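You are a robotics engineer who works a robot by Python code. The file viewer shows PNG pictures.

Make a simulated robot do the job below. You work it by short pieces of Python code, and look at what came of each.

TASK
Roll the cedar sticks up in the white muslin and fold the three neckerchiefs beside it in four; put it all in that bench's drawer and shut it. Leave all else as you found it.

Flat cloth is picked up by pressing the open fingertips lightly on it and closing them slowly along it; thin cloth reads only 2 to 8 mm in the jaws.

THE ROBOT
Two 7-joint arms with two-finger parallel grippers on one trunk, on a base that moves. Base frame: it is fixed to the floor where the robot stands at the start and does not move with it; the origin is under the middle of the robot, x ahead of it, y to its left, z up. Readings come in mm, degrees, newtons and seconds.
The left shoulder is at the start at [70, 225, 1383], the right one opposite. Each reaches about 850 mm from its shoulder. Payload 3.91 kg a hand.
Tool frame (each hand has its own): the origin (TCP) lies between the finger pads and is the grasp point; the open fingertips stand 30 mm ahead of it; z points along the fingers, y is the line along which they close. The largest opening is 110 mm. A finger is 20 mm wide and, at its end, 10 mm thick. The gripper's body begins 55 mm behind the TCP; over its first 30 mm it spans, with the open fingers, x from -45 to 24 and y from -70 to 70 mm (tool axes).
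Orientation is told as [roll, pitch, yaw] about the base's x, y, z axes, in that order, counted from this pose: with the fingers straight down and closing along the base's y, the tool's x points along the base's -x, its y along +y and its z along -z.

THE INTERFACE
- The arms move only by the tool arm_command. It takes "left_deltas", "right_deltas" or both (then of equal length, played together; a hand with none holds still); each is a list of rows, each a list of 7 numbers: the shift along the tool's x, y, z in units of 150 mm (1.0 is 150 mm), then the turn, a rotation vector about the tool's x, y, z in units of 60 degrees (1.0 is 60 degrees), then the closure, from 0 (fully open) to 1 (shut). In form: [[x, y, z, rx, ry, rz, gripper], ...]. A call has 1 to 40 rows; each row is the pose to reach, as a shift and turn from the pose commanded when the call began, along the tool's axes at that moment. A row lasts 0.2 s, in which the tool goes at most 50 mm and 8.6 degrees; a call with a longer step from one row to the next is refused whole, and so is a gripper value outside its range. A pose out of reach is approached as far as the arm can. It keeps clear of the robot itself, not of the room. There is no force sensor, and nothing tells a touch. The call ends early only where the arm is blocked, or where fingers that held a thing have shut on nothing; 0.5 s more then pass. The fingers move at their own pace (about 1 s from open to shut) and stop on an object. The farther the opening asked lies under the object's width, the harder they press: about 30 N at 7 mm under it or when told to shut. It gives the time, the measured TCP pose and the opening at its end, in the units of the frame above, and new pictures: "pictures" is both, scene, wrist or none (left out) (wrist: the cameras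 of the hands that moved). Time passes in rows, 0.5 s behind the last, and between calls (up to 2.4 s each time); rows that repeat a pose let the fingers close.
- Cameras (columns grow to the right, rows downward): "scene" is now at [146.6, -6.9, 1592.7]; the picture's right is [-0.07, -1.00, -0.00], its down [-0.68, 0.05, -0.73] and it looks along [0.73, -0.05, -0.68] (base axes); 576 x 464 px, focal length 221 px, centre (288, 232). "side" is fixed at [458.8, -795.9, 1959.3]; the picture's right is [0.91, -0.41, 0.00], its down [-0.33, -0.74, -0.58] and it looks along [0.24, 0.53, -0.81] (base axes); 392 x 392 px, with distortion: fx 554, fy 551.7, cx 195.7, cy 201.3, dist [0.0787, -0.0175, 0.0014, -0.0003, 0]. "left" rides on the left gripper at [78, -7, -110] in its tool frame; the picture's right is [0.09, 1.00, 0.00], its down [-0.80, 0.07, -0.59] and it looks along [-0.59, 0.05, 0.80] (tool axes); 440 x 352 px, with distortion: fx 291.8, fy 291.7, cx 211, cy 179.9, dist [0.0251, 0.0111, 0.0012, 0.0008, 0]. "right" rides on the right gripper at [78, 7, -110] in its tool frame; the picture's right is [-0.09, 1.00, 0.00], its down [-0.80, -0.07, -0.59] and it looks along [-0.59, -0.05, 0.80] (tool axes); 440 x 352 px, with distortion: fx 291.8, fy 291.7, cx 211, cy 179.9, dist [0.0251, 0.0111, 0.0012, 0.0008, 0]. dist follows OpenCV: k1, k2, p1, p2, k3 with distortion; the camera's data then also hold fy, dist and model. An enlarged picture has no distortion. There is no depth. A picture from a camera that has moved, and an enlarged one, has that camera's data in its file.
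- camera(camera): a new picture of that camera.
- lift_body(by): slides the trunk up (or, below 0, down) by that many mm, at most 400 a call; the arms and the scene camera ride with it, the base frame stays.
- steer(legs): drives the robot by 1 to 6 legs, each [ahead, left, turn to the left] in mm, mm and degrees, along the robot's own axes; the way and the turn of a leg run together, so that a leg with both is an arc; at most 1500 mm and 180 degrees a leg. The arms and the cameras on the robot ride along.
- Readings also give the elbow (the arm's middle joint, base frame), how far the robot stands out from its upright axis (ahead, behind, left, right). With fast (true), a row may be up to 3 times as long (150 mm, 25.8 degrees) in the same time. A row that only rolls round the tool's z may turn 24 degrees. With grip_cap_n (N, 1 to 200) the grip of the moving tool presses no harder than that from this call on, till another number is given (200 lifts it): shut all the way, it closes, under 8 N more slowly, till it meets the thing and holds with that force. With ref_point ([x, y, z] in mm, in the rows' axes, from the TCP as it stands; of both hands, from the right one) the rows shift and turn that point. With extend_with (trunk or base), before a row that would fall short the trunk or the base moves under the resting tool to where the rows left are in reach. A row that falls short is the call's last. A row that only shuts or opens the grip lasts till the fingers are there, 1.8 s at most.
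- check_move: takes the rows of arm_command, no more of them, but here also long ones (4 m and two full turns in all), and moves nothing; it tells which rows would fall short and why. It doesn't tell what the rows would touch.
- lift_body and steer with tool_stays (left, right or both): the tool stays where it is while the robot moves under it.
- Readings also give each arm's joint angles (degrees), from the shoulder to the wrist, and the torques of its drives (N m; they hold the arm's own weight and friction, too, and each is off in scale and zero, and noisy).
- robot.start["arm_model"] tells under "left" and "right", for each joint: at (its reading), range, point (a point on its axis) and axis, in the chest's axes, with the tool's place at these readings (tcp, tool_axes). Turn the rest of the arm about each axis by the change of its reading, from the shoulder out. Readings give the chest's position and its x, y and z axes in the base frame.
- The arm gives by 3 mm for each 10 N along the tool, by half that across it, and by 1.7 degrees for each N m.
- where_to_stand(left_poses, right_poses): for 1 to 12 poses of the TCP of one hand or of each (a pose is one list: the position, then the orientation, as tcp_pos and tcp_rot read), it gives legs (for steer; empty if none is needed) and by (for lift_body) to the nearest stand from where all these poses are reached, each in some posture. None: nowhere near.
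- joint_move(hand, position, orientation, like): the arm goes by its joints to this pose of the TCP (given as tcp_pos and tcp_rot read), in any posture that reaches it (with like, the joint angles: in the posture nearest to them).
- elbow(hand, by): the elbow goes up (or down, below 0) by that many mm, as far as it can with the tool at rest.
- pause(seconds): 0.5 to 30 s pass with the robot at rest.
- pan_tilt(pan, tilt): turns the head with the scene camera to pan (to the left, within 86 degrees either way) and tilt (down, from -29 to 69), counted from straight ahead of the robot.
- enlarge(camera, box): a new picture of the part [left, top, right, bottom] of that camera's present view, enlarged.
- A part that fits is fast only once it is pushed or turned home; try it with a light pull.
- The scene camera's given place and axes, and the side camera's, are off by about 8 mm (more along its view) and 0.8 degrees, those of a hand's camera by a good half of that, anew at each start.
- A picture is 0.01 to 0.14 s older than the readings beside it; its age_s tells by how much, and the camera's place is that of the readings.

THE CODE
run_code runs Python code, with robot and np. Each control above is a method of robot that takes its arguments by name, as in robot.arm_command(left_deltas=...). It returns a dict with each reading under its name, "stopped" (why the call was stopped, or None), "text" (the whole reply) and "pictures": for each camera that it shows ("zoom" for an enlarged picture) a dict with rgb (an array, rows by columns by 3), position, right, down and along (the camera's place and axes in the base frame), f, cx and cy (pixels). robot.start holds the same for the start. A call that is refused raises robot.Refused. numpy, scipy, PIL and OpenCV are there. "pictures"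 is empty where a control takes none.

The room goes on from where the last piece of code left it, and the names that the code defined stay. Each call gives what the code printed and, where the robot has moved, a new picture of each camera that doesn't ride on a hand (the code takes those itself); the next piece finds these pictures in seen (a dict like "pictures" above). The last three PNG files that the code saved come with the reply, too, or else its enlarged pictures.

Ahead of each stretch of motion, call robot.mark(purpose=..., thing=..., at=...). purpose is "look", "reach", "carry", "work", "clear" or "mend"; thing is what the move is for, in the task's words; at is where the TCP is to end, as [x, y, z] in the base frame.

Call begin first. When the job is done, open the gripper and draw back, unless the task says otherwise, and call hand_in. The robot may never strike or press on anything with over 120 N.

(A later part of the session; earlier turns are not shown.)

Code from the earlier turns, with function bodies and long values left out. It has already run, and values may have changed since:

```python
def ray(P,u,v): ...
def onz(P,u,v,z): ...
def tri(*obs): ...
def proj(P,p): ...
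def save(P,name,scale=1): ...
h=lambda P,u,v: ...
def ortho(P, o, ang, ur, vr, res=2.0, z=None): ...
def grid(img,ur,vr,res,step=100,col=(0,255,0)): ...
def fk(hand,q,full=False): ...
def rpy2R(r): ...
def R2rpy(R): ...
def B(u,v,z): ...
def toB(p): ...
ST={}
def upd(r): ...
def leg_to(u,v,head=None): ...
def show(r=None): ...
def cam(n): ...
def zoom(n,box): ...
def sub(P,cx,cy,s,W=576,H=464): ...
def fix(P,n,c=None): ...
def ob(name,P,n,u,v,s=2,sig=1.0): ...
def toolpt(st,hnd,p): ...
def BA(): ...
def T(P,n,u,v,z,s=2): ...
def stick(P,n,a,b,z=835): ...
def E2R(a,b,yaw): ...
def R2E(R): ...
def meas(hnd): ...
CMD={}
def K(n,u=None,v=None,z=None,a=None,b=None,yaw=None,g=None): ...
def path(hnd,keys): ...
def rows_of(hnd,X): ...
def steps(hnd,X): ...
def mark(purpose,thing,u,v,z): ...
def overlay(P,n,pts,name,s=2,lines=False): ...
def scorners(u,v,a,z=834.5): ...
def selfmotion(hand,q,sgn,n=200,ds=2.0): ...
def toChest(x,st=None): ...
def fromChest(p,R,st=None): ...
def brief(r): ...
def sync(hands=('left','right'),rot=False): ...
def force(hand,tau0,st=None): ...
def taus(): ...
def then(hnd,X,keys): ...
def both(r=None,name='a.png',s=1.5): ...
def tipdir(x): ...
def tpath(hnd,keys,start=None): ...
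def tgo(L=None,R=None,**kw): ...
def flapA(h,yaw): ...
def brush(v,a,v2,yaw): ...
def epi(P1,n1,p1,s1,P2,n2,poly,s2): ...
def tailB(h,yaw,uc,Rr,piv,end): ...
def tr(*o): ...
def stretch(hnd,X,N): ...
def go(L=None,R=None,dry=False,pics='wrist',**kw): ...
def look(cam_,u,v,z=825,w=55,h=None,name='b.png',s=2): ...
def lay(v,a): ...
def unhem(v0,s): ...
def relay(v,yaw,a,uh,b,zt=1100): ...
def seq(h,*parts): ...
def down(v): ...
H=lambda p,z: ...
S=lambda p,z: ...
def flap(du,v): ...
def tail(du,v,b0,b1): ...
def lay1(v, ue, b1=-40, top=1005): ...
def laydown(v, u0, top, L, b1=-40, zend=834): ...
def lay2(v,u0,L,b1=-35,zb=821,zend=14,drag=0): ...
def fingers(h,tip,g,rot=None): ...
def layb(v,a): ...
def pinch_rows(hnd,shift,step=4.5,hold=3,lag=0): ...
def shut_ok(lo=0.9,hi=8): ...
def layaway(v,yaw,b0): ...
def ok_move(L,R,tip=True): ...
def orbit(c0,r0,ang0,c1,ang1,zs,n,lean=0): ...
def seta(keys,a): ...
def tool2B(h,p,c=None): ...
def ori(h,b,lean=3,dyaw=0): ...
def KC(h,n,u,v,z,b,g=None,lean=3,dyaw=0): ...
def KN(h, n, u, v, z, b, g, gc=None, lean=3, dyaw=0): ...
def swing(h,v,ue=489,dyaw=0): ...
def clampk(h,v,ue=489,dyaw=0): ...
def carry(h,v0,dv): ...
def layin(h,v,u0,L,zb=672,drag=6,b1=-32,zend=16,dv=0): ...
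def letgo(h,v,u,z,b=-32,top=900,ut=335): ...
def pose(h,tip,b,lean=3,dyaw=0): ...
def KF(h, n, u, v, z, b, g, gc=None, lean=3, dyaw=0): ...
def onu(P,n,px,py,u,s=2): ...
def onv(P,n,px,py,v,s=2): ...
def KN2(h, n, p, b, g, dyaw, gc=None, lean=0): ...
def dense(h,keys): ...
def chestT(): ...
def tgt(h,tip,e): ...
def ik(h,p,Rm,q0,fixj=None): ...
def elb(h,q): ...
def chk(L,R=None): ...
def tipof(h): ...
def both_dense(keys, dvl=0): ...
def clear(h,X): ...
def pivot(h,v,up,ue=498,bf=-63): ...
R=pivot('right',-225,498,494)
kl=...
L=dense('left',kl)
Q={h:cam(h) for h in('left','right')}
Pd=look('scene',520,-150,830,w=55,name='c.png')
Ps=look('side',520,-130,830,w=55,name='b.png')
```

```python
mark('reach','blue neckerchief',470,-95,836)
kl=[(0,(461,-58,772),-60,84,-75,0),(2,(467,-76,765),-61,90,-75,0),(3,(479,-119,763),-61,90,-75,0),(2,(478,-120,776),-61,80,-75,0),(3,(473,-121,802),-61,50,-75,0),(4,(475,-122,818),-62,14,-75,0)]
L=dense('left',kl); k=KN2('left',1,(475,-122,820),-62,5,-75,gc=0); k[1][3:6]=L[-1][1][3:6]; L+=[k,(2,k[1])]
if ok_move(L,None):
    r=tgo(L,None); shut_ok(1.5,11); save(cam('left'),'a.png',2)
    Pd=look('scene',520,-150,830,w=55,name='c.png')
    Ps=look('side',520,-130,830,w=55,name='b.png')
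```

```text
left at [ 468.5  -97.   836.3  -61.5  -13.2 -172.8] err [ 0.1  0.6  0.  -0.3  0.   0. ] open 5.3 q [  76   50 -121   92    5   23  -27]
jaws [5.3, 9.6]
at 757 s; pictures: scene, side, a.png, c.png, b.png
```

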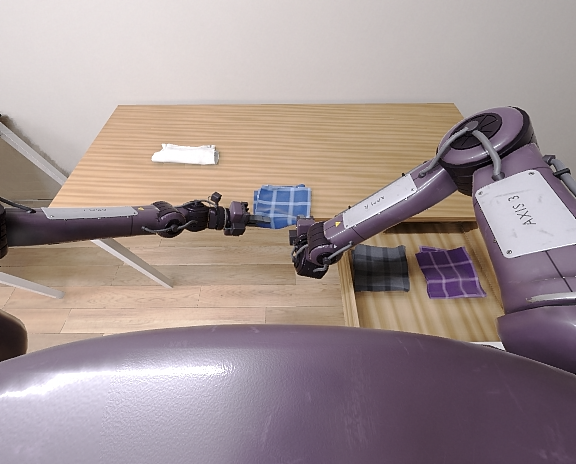

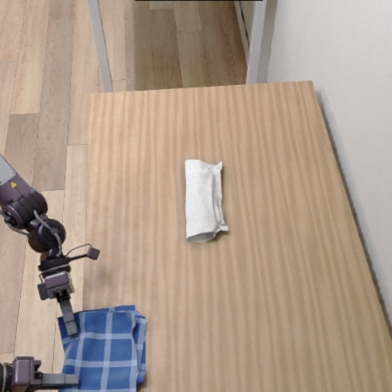

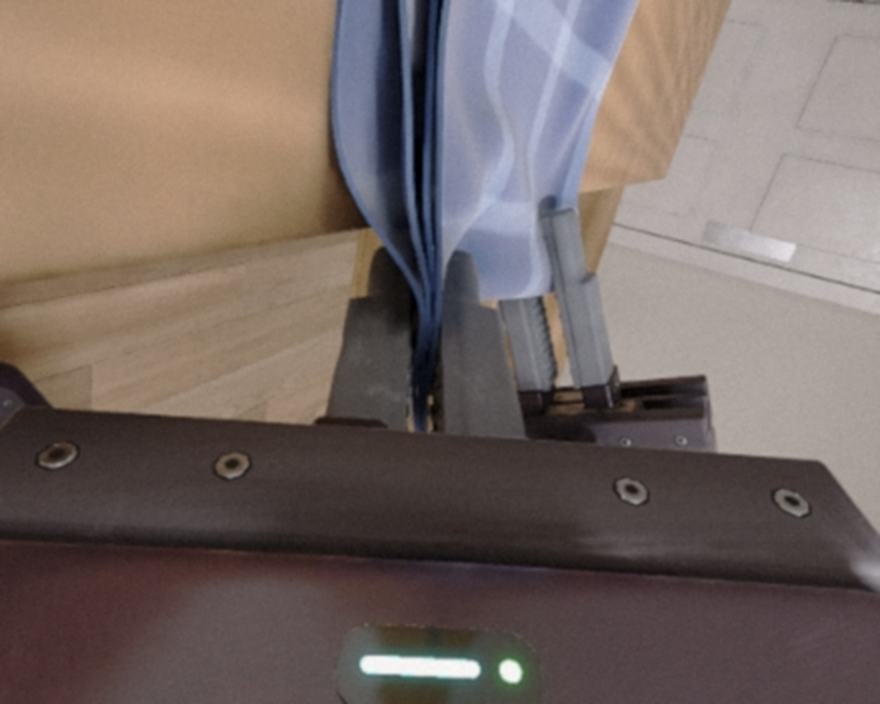

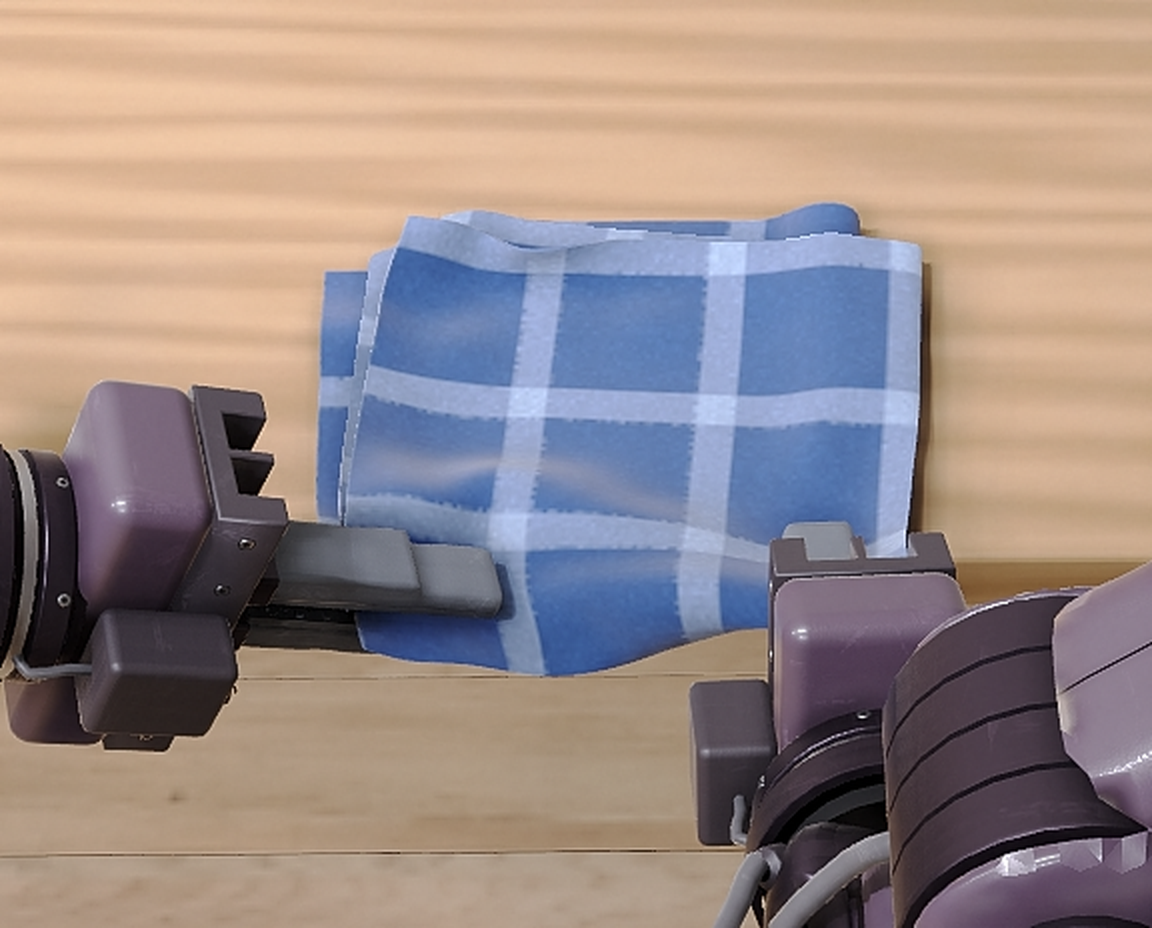

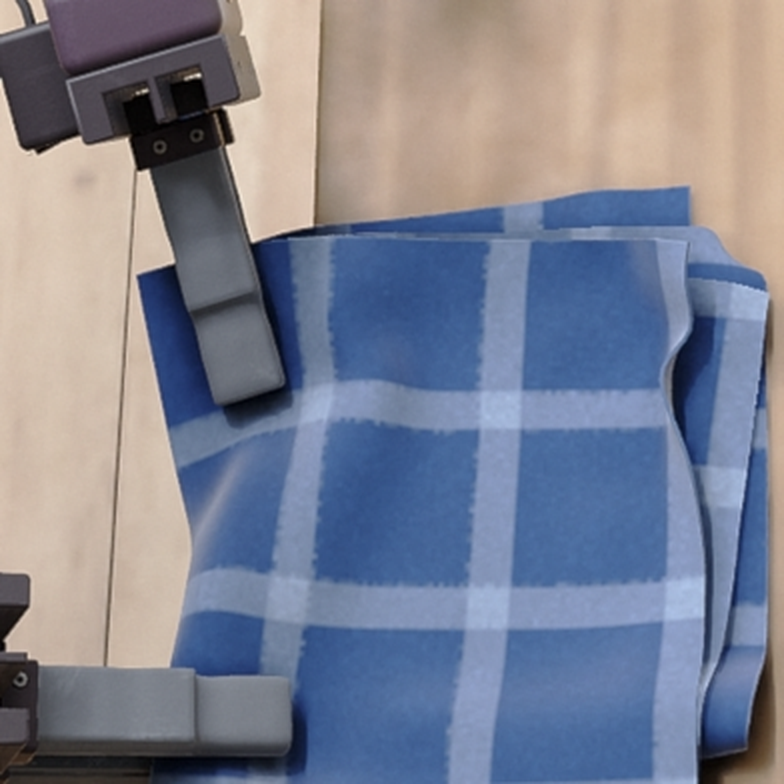

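```python
tl=tipof('left'); trr=tipof('right'); print(tl,trr)
kl=[(0,tuple(tl),-62,0,-75,0),(5,(482,tl[1],892),-58,0,-73,0),(6,(470,tl[1]-8,972),-52,0,-70,0)]
kr=[(0,tuple(trr),-63,0,1,3),(5,(491,trr[1],895),-46,0,1,3),(6,(477,trr[1]-8,985),-27,0,1,3)]
L=dense('left',kl); R=dense('right',kr)
mark('carry','blue neckerchief',463,-175,1005)
if ok_move(L,R):
    r=tgo(L,R); shut_ok(1.5,11); Q=r['pictures']; both(r,'a.png',2)
    Pd=look('scene',470,-170,900,w=70,name='c.png')
    Ps=look('side',480,-130,900,w=70,name='b.png')
```

```text
[ 475.3 -123.1  822.2] [ 487.6 -225.   823.3]
left at [ 461.8 -108.5  990.8  -50.8  -15.6 -167.5] err [-0.1  0.4  0.3 -0.5  0.  -0.1] open 5.6 q [ 100   59 -116  115  -21   11  -12]
right at [ 463.3 -232.6 1012.5    3.8  -27.    92.7] err [-0.1  2.2  0.8 -0.1 -0.1  0. ] open 8.9 q [ 108   27 -104  112  -73  -14   82]
jaws [5.6, 8.9]
at 761 s; pictures: scene, side, a.png, c.png, b.png
```

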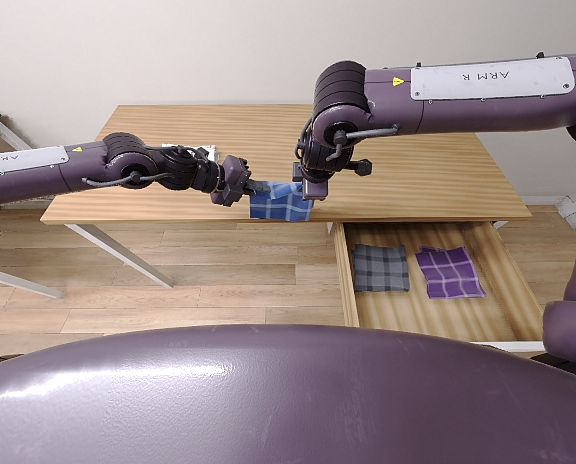

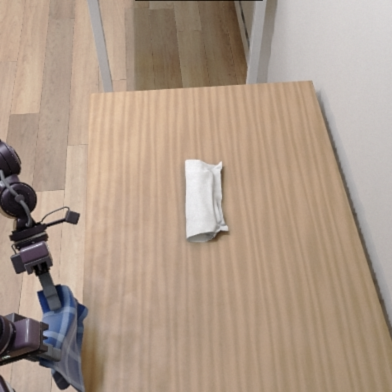

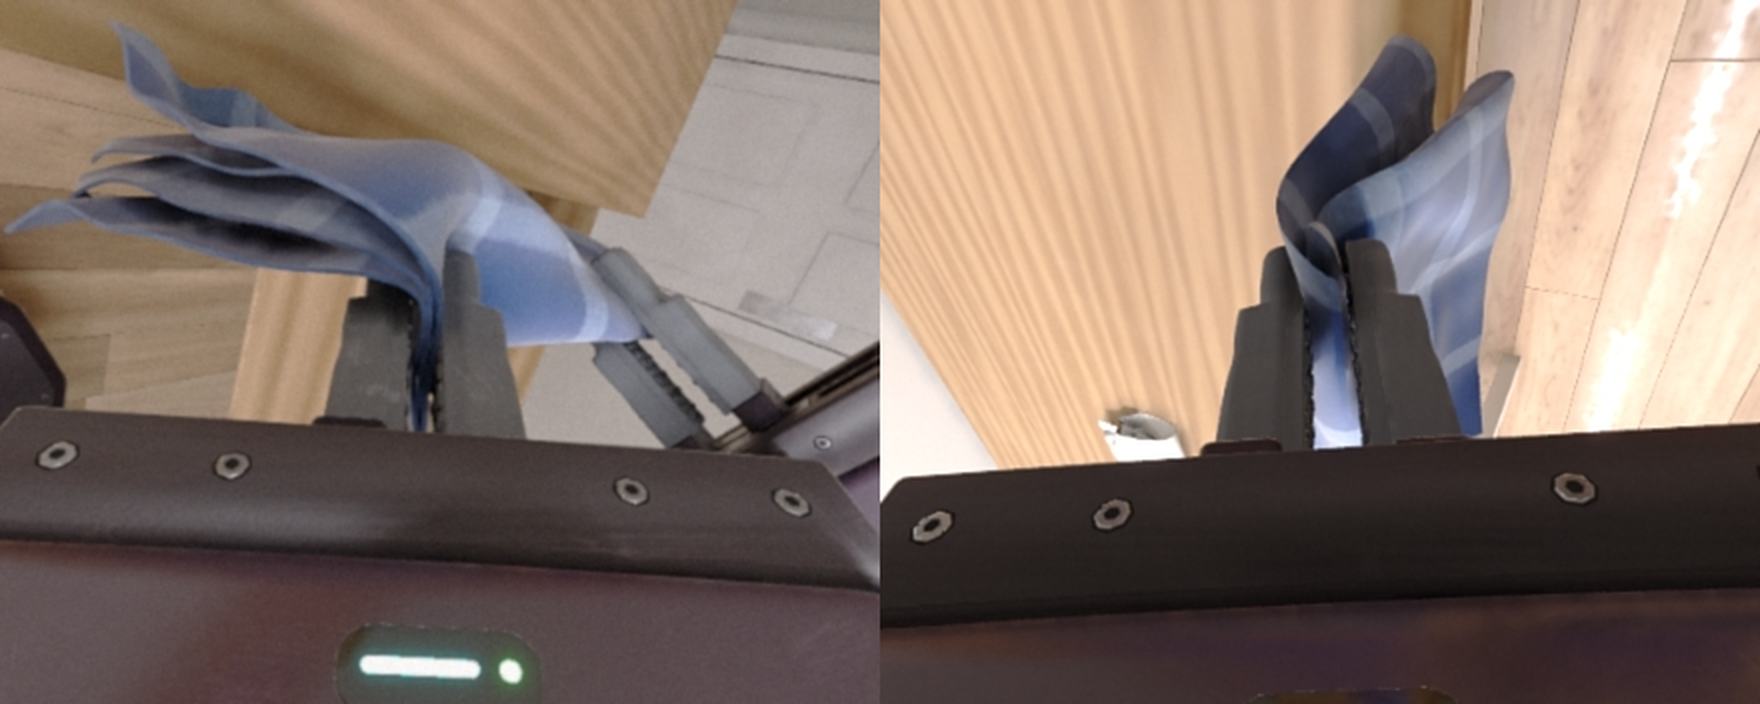

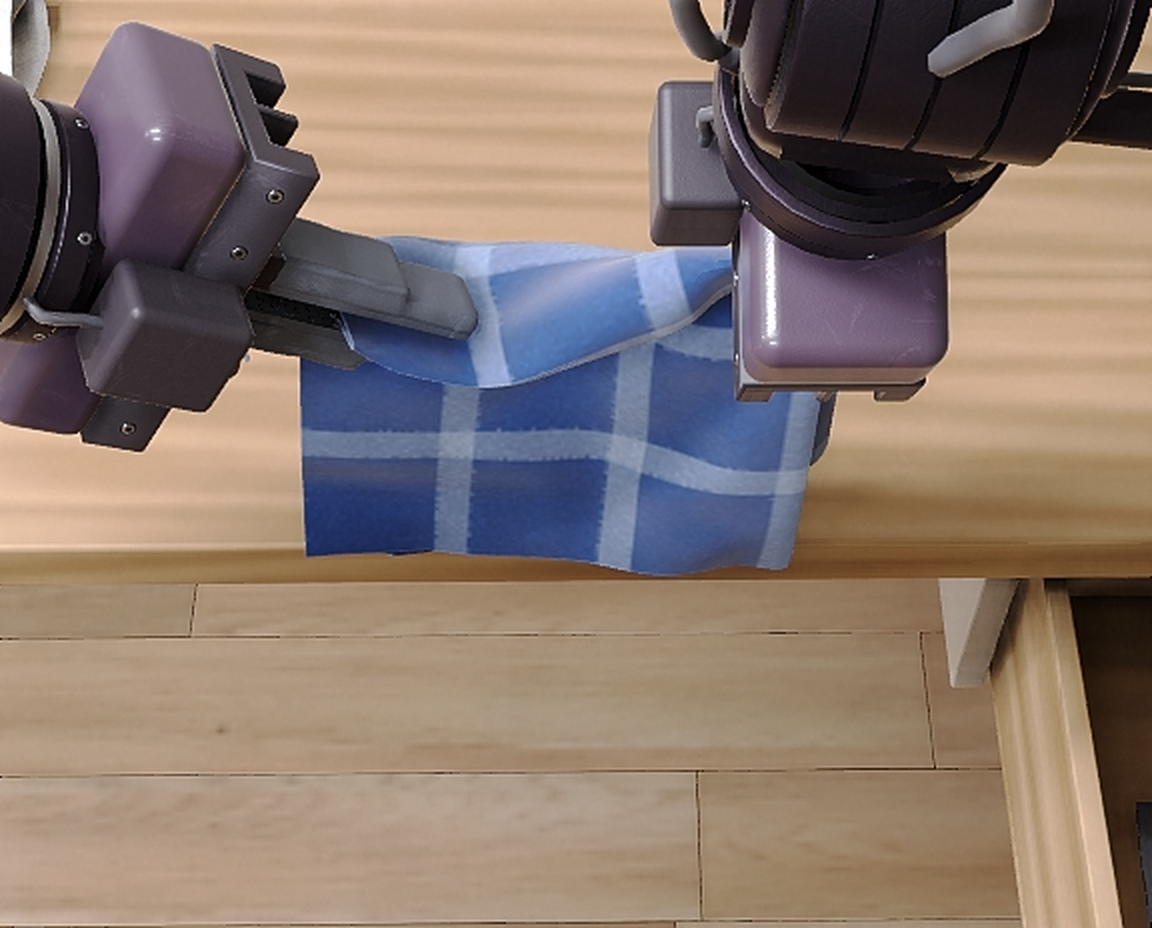

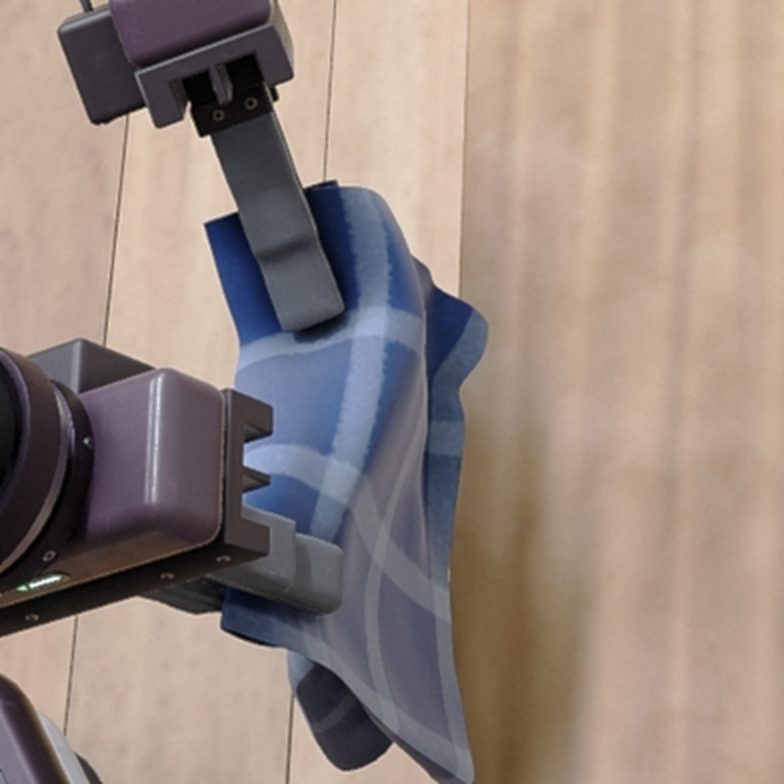

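```python
print(tr((Q['left'],'left',8,232,2),(Pd,'scene',306,556,2)),tr((Q['right'],'right',1510-880,75,2),(Pd,'scene',790,567,2)))
print(tr((Q['right'],'right',1405-880,38,2),(Pd,'scene',820,455,2)))
mark('carry','blue neckerchief',430,-700,1005)
r=upd(robot.steer(legs=[leg_to(-70,-705)])); sync(rot=True); show(); print(CMD)
shut_ok(1.5,11); Q={h:cam(h) for h in('left','right')}; both({'pictures':Q},'a.png',2)
Pd=look('scene',400,-720,750,w=80,name='c.png')
print(tipof('left'),tipof('right'))
```

```text
(array([448.3, -72.3, 877.9]), array([1.3, 1.3])) (array([ 463.2, -245.4,  849.2]), array([0.9, 0.9]))
(array([ 502.6, -258.8,  863.6]), array([1.3, 1.3]))
left [ 430.8 -616.1  990.7] [  52.6   -0.1 -159.7] open 5.6 q [ 100.   59. -116.  115.  -21.   11.  -12.] elb [ 169. -218. 1244.]
right [ 433.1 -740.3 1012.4] [-27.1  -2.5  92.7] open 8.9 q [ 108.   27. -104.  112.  -73.  -14.   82.] elb [  266. -1036.  1305.]
t 764.0 base [ -67.5 -693.4] -19.4 chest z 1222.7 stopped None
{'left': array([ 430.8, -616.1,  990.7,  -50.8,  -15.9, -167.3,    0. ]), 'right': array([ 433.1, -740.3, 1012.4,    3.9,  -26.9,   93. ,    0. ])}
jaws [5.6, 8.9]
[ 439.  -638.5  972.5] [ 446.7 -738.5  985.7]
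at 765 s; pictures: scene, side, a.png, c.png
```

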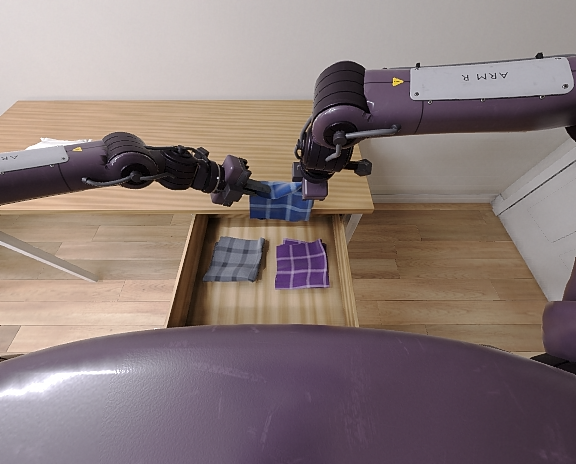

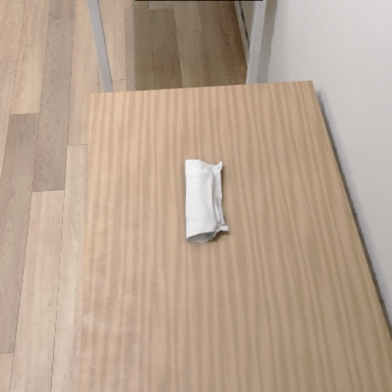

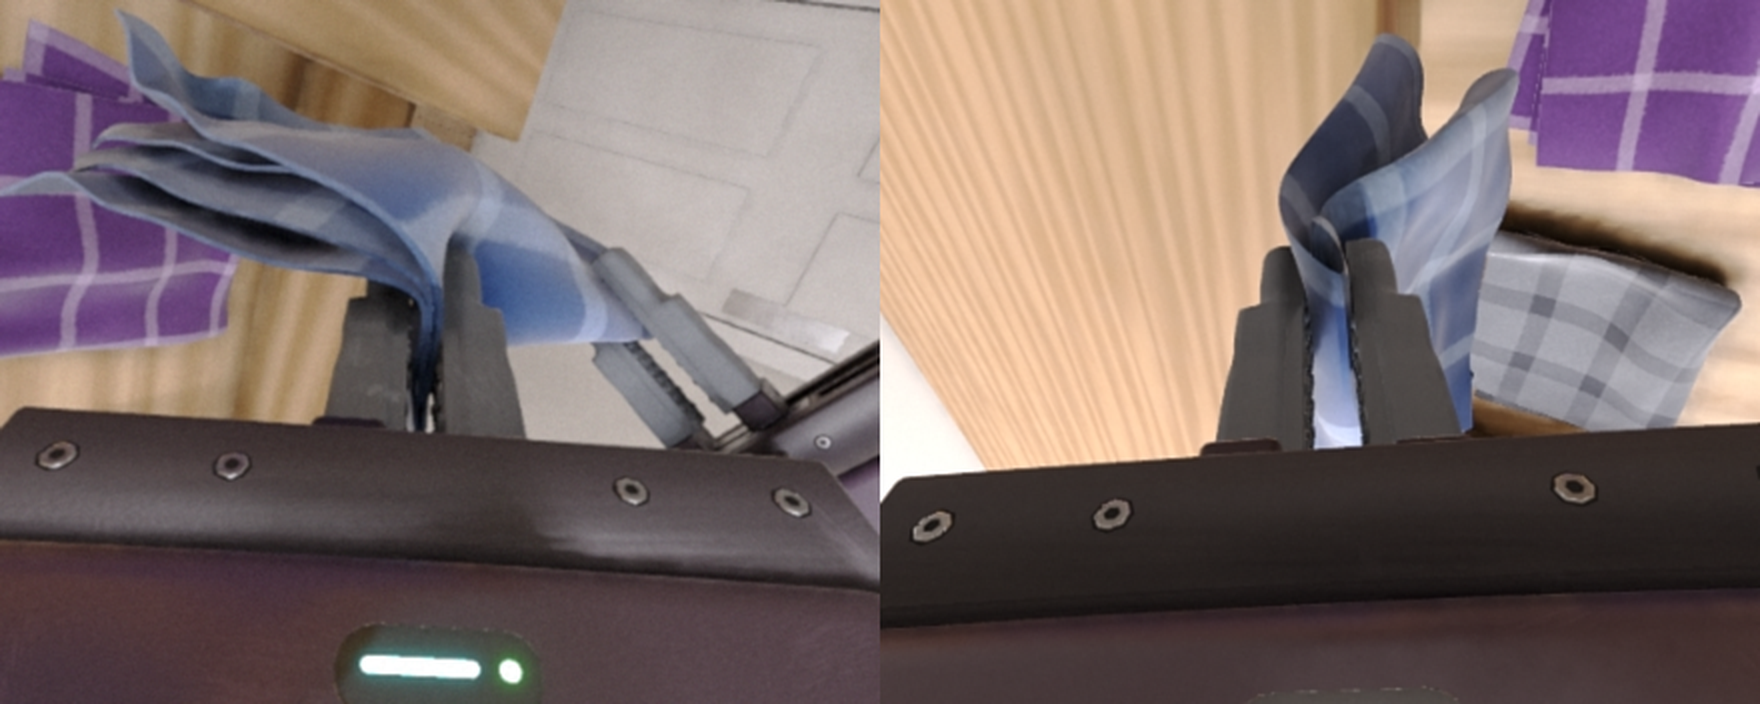

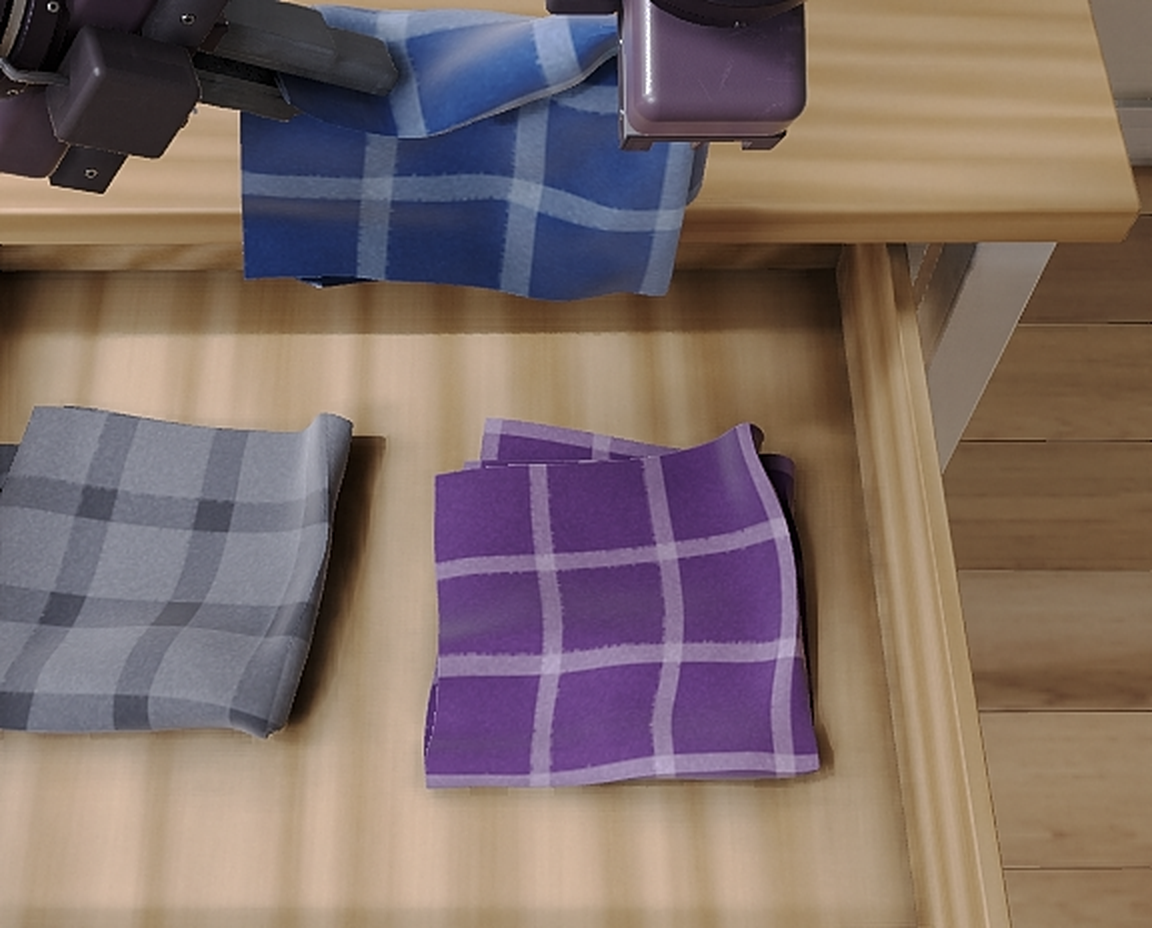

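```python
tl=tipof('left'); trr=tipof('right')
kl=[(0,tuple(tl),-52,0,-70,0),(4,(446,-676,897),-49,0,-69,0),(4,(458,-702,801),-46,0,-68,0),(3,(453,-704,776),-45,0,-68,0),(2,(408,-702,753),-43,0,-68,0),(2,(355,-700,729),-40,0,-68,0),(3,(298,-698,704),-38,0,-68,0)]
kr=[(0,tuple(trr),-27,0,1,3),(4,(452,-773,923),-26,0,1,3),(4,(457,-796,838),-25,0,1,3),(3,(431,-796,814),-26,0,1,3),(2,(386,-797,781),-27,0,1,3),(2,(345,-798,743),-29,0,1,3),(3,(296,-798,707),-31,0,1,3)]
L=dense('left',kl); R=dense('right',kr)
XL=tpath('left',L); XR=tpath('right',R)
print(np.round([np.linalg.norm(a[:3]+30*E2R(*a[3:6])[:,2]-b[:3]-30*E2R(*b[3:6])[:,2]) for a,b in zip(XL,XR)],1))
clear('left',XL[[7,10,12,-1]]); clear('right',XR[[7,-1]])
mark('carry','blue neckerchief',285,-742,730)
if ok_move(L,R):
    r=tgo(L,R); shut_ok(1.5,12); Q=r['pictures']; both(r,'a.png',2)
    Pd=look('scene',370,-720,700,w=70,name='c.png')
```

```text
[101.  100.8 100.6 100.6 100.8 101.1 101.4 101.  100.5 100.7 101.9 102.3 101.5 100.2  99.5  99.5  99.8 100.1]
left tip [ 458. -702.  801.] rail low [ 395. -609.  810.] rail far [ 476. -681.  910.] cam low [ 498. -567.  880.]
left tip [ 453. -704.  776.] rail low [ 390. -611.  787.] rail far [ 471. -685.  886.] cam low [ 494. -570.  857.]
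left tip [ 408. -702.  753.] rail low [ 345. -610.  767.] rail far [ 428. -687.  863.] cam low [ 450. -571.  837.]
left tip [ 298. -698.  704.] rail low [ 235. -607.  728.] rail far [ 321. -692.  814.] cam low [ 343. -574.  797.]
right tip [ 457. -796.  838.] rail low [ 359. -826.  884.] rail far [ 486. -824.  943.] cam low [ 386. -892.  947.]
right tip [ 296. -798.  707.] rail low [ 193. -828.  743.] rail far [ 313. -826.  815.] cam low [ 214. -894.  807.]
left at [ 291.2 -681.4  727.5  -35.9  -13.  -162.4] err [ 0.1 -0.5 -0.1  0.   0.3 -0. ] open 4.3 q [  67   37 -125  105   -5  -20  -24]
right at [ 281.1 -799.7  732.5    4.1  -30.7   93. ] err [ 0.5  0.1 -0.2  0.1  0.1  0.1] open 8.9 q [  72   35 -132  116  -18  -61   50]
jaws [4.3, 8.9]
at 770 s; pictures: scene, side, a.png, c.png
```

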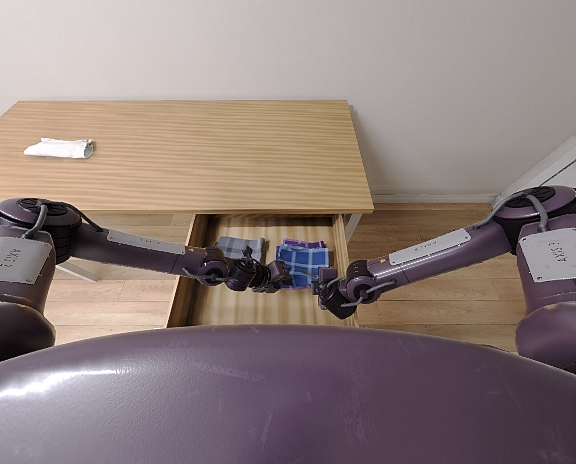

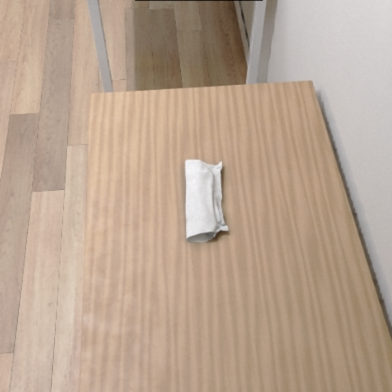

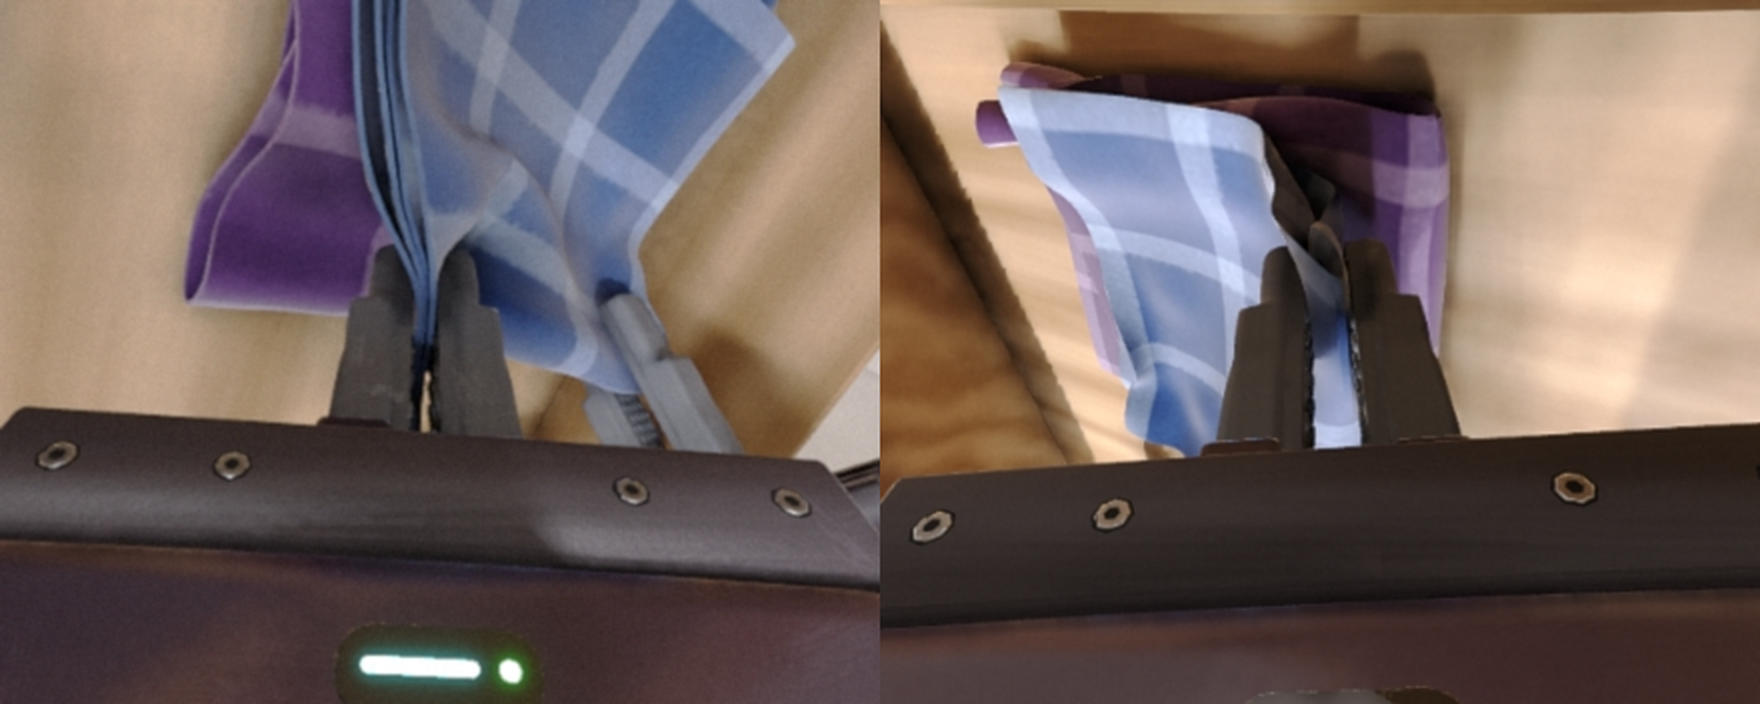

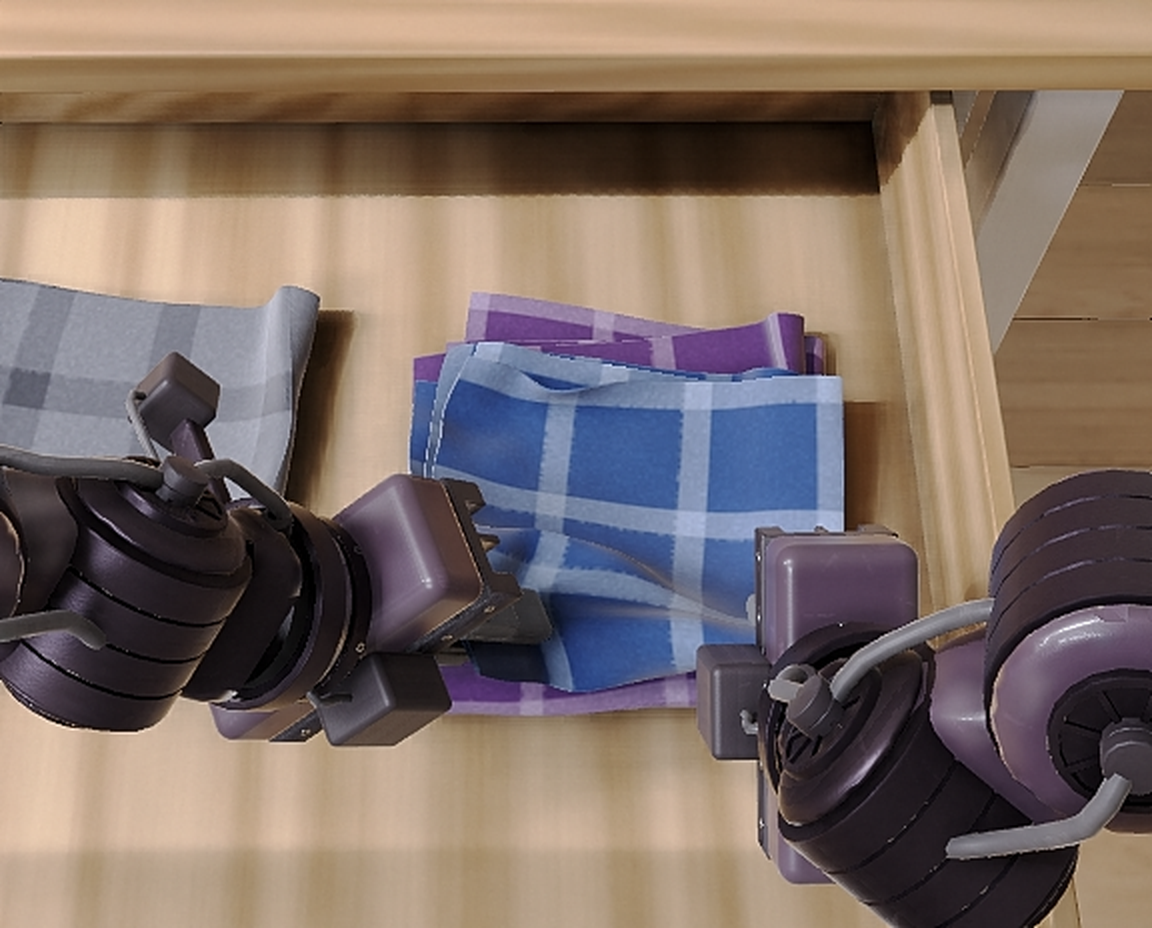

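```python
mark('clear','blue neckerchief',335,-730,930)
kl=[(0,(298,-698,704),-38,0,-68,0),(3,(290,-683,702),-38,30,-68,0),(3,(278,-650,717),-37,36,-68,0),(3,(286,-650,798),-30,46,-50,1),(6,(310,-660,900),-10,62,0,3)]
kr=[(0,(296,-798,707),-31,0,1,3),(3,(279,-798,705),-31,30,1,3),(3,(254,-798,720),-30,36,1,3),(3,(264,-800,800),-20,46,1,3),(6,(310,-810,900),-10,62,0,3)]
L=dense('left',kl); R=dense('right',kr)
clear('right',tpath('right',R)[1:8:2])
if ok_move(L,R):
    r=tgo(L,R); Q=r['pictures']; both(r,'a.png',2)
    Pd=look('scene',350,-680,700,w=80,name='c.png')
    Ps=look('side',780,210,835,w=55,name='b.png')
```

```text
right tip [ 295. -798.  711.] rail low [ 193. -828.  746.] rail far [ 313. -826.  819.] cam low [ 213. -894.  811.]
right tip [ 283. -798.  715.] rail low [ 181. -828.  751.] rail far [ 301. -826.  823.] cam low [ 202. -894.  816.]
right tip [ 270. -798.  729.] rail low [ 168. -828.  766.] rail far [ 289. -826.  836.] cam low [ 189. -894.  831.]
right tip [ 279. -799.  780.] rail low [ 182. -829.  829.] rail far [ 310. -827.  885.] cam low [ 211. -895.  891.]
stretched to 22
left at [ 335.5 -659.2  934.7   -2.7   -9.9  -90.3] err [ 0.2 -0.8 -0.2  0.4  0.1  0.2] open 60.4 q [ 101   22 -106  116  -72   -6   93]
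right at [ 335.4 -812.9  934.8    3.3  -10.3   90.8] err [ 0.1 -1.3 -0.1  0.3 -0.3  0.3] open 60.7 q [ 100   42 -107  125  -73  -10   81]
at 775 s; pictures: scene, side, a.png, c.png, b.png
```

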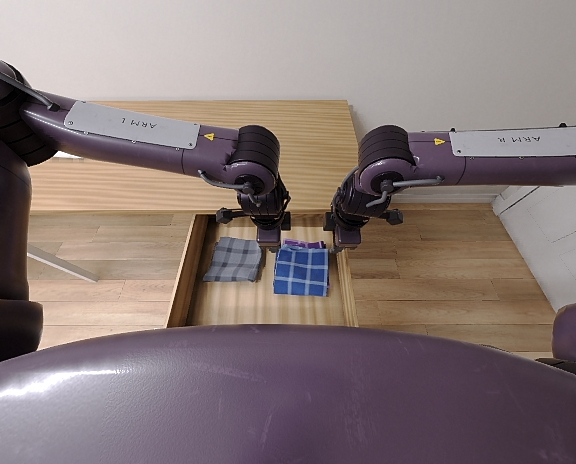

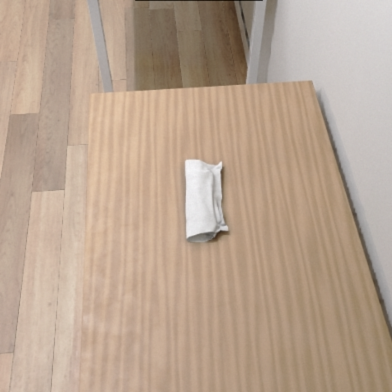

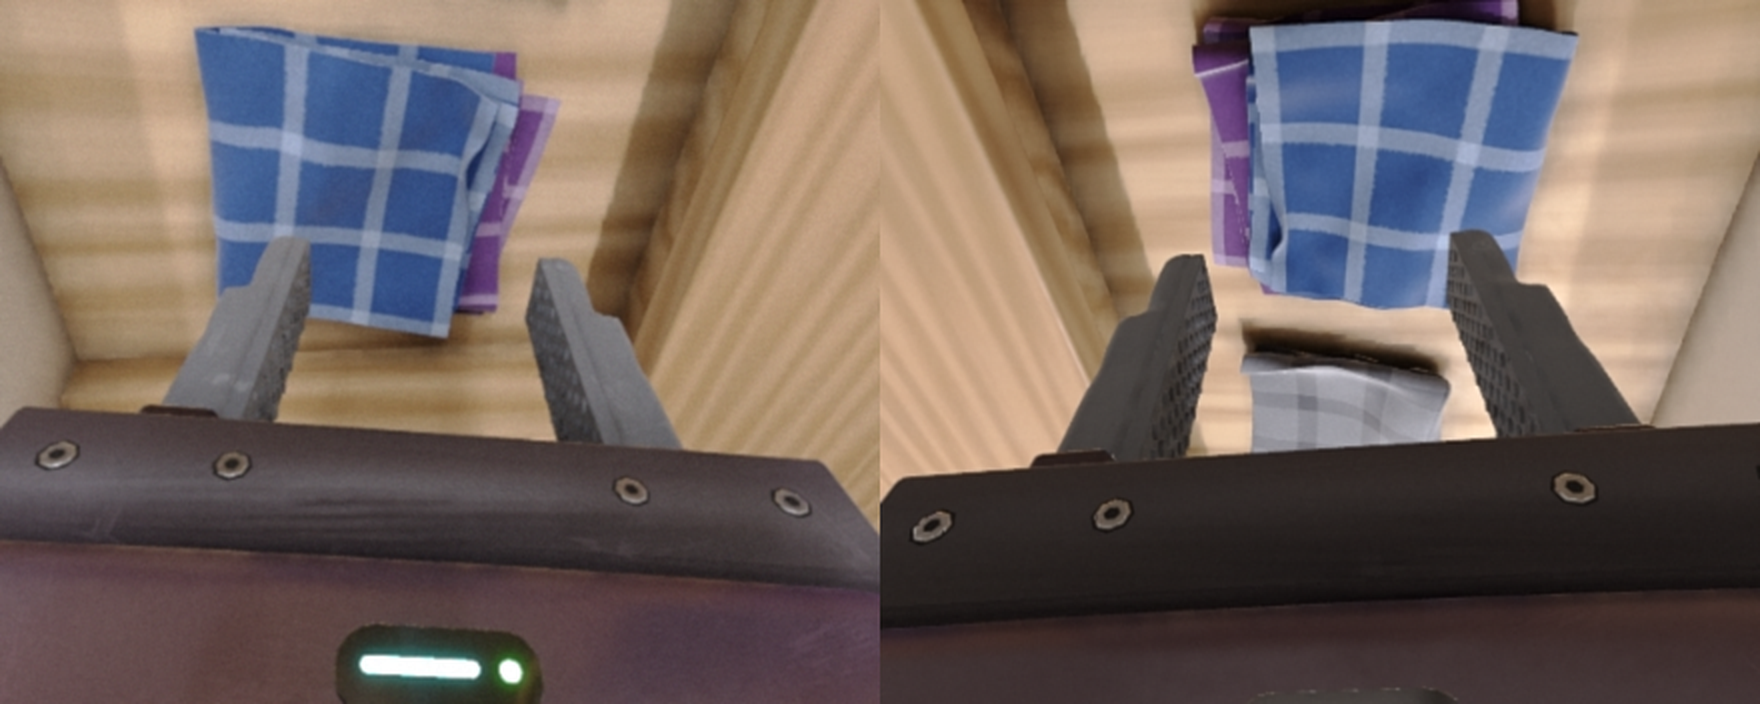

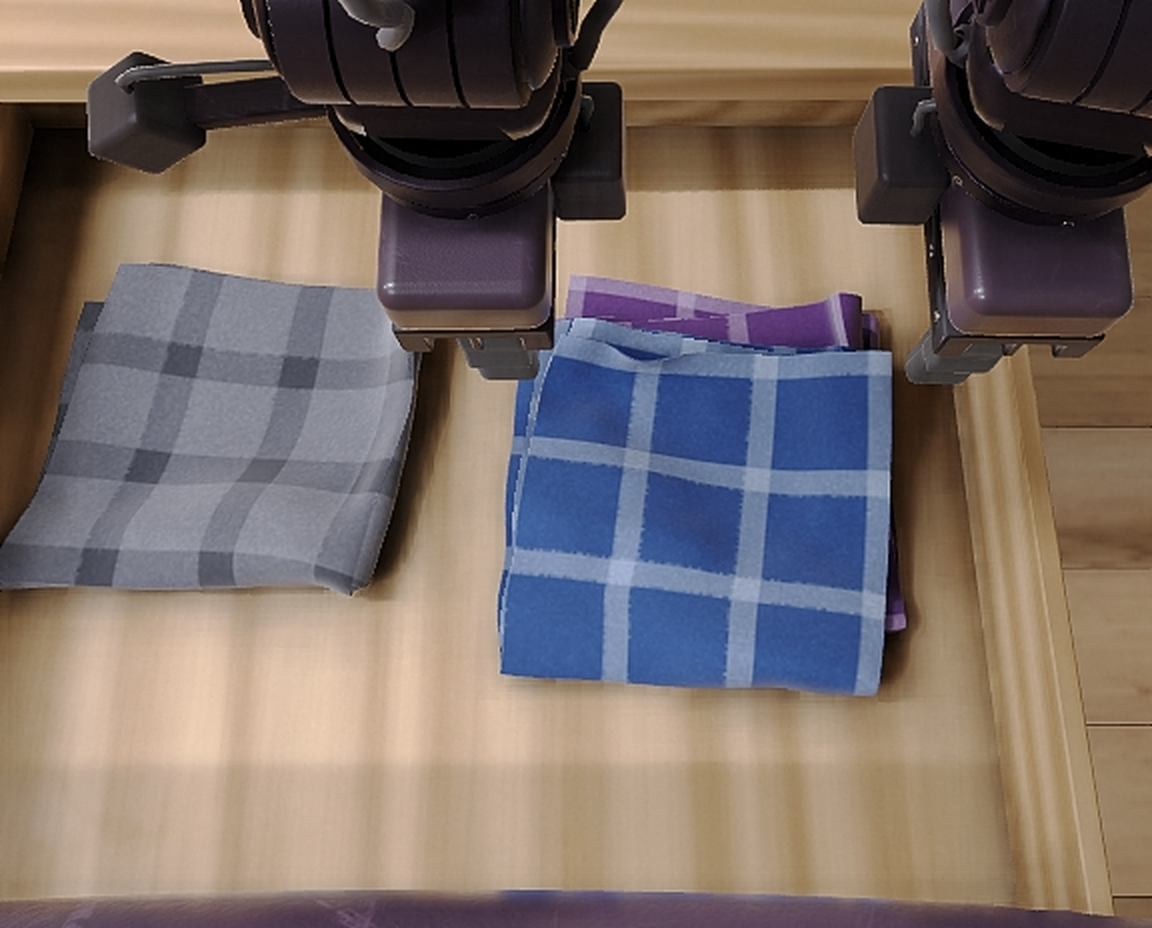

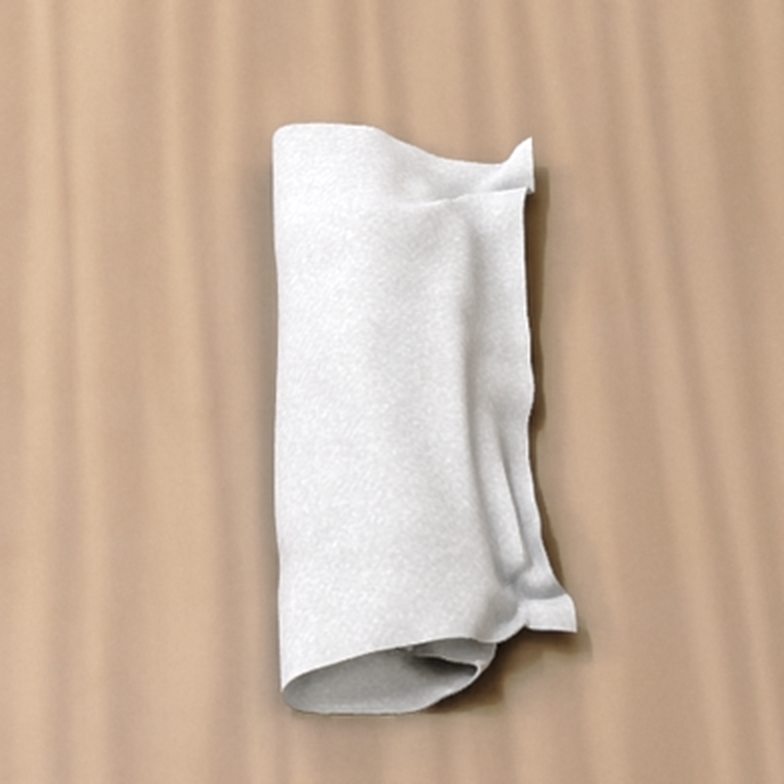

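```python
for p in [(502,674),(877,694),(352,595),(2,585)]: print(p,T(Pd,'scene',*p,680))
for p,z in [((272,130),838),((280,700),832),((272,400),838),((470,400),835),((530,400),823),((575,630),822),((533,140),830),((400,712),822),((330,123),845)]: print('S',p,T(Ps,'side',*p,z))
mark('reach','muslin roll',768,207,920)
a=leg_to(-55,-180); b=leg_to(150,207); legs=[a,[b[0]-a[0],b[1]-a[1],0.0]]; print(legs)
r=upd(robot.steer(legs=legs)); sync(rot=True); show()
Pd=look('scene',770,207,835,w=60,name='c.png')
```

```text
(502, 674) [ 255.7 -645.8  680. ]
(877, 694) [ 248.4 -817.6  680. ]
(352, 595) [ 292.3 -573.2  680. ]
(2, 585) [ 295.5 -406.6  680. ]
S (272, 130) [744.5 330.7 838. ]
S (280, 700) [731.8  88.5 832. ]
S (272, 400) [736.8 208.  838. ]
S (470, 400) [806.5 205.2 835. ]
S (530, 400) [829.  212.2 823. ]
S (575, 630) [834.7 115.2 822. ]
S (533, 140) [841.4 325.6 830. ]
S (400, 712) [772.3  86.9 822. ]
S (330, 123) [765.8 326.7 845. ]
[[12.983720925770951, 513.6182885029684, -0.10000000000000142], [205.3376691714477, 386.8210055125485, 0.0]]
left [541.7 256.6 934.3] [  9.9  -2.7 -89.5] open 60.4 q [ 101.   22. -106.  116.  -72.   -6.   93.] elb [ 484.  544. 1272.]
right [544.  103.3 934.4] [-10.2  -3.2  91.6] open 60.7 q [ 100.   42. -107.  125.  -73.  -10.   81.] elb [ 449. -188. 1259.]
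t 780.9 base [139.6 220.5] -18.5 chest z 1223.5 stopped None
at 781 s; pictures: scene, side, c.png
```

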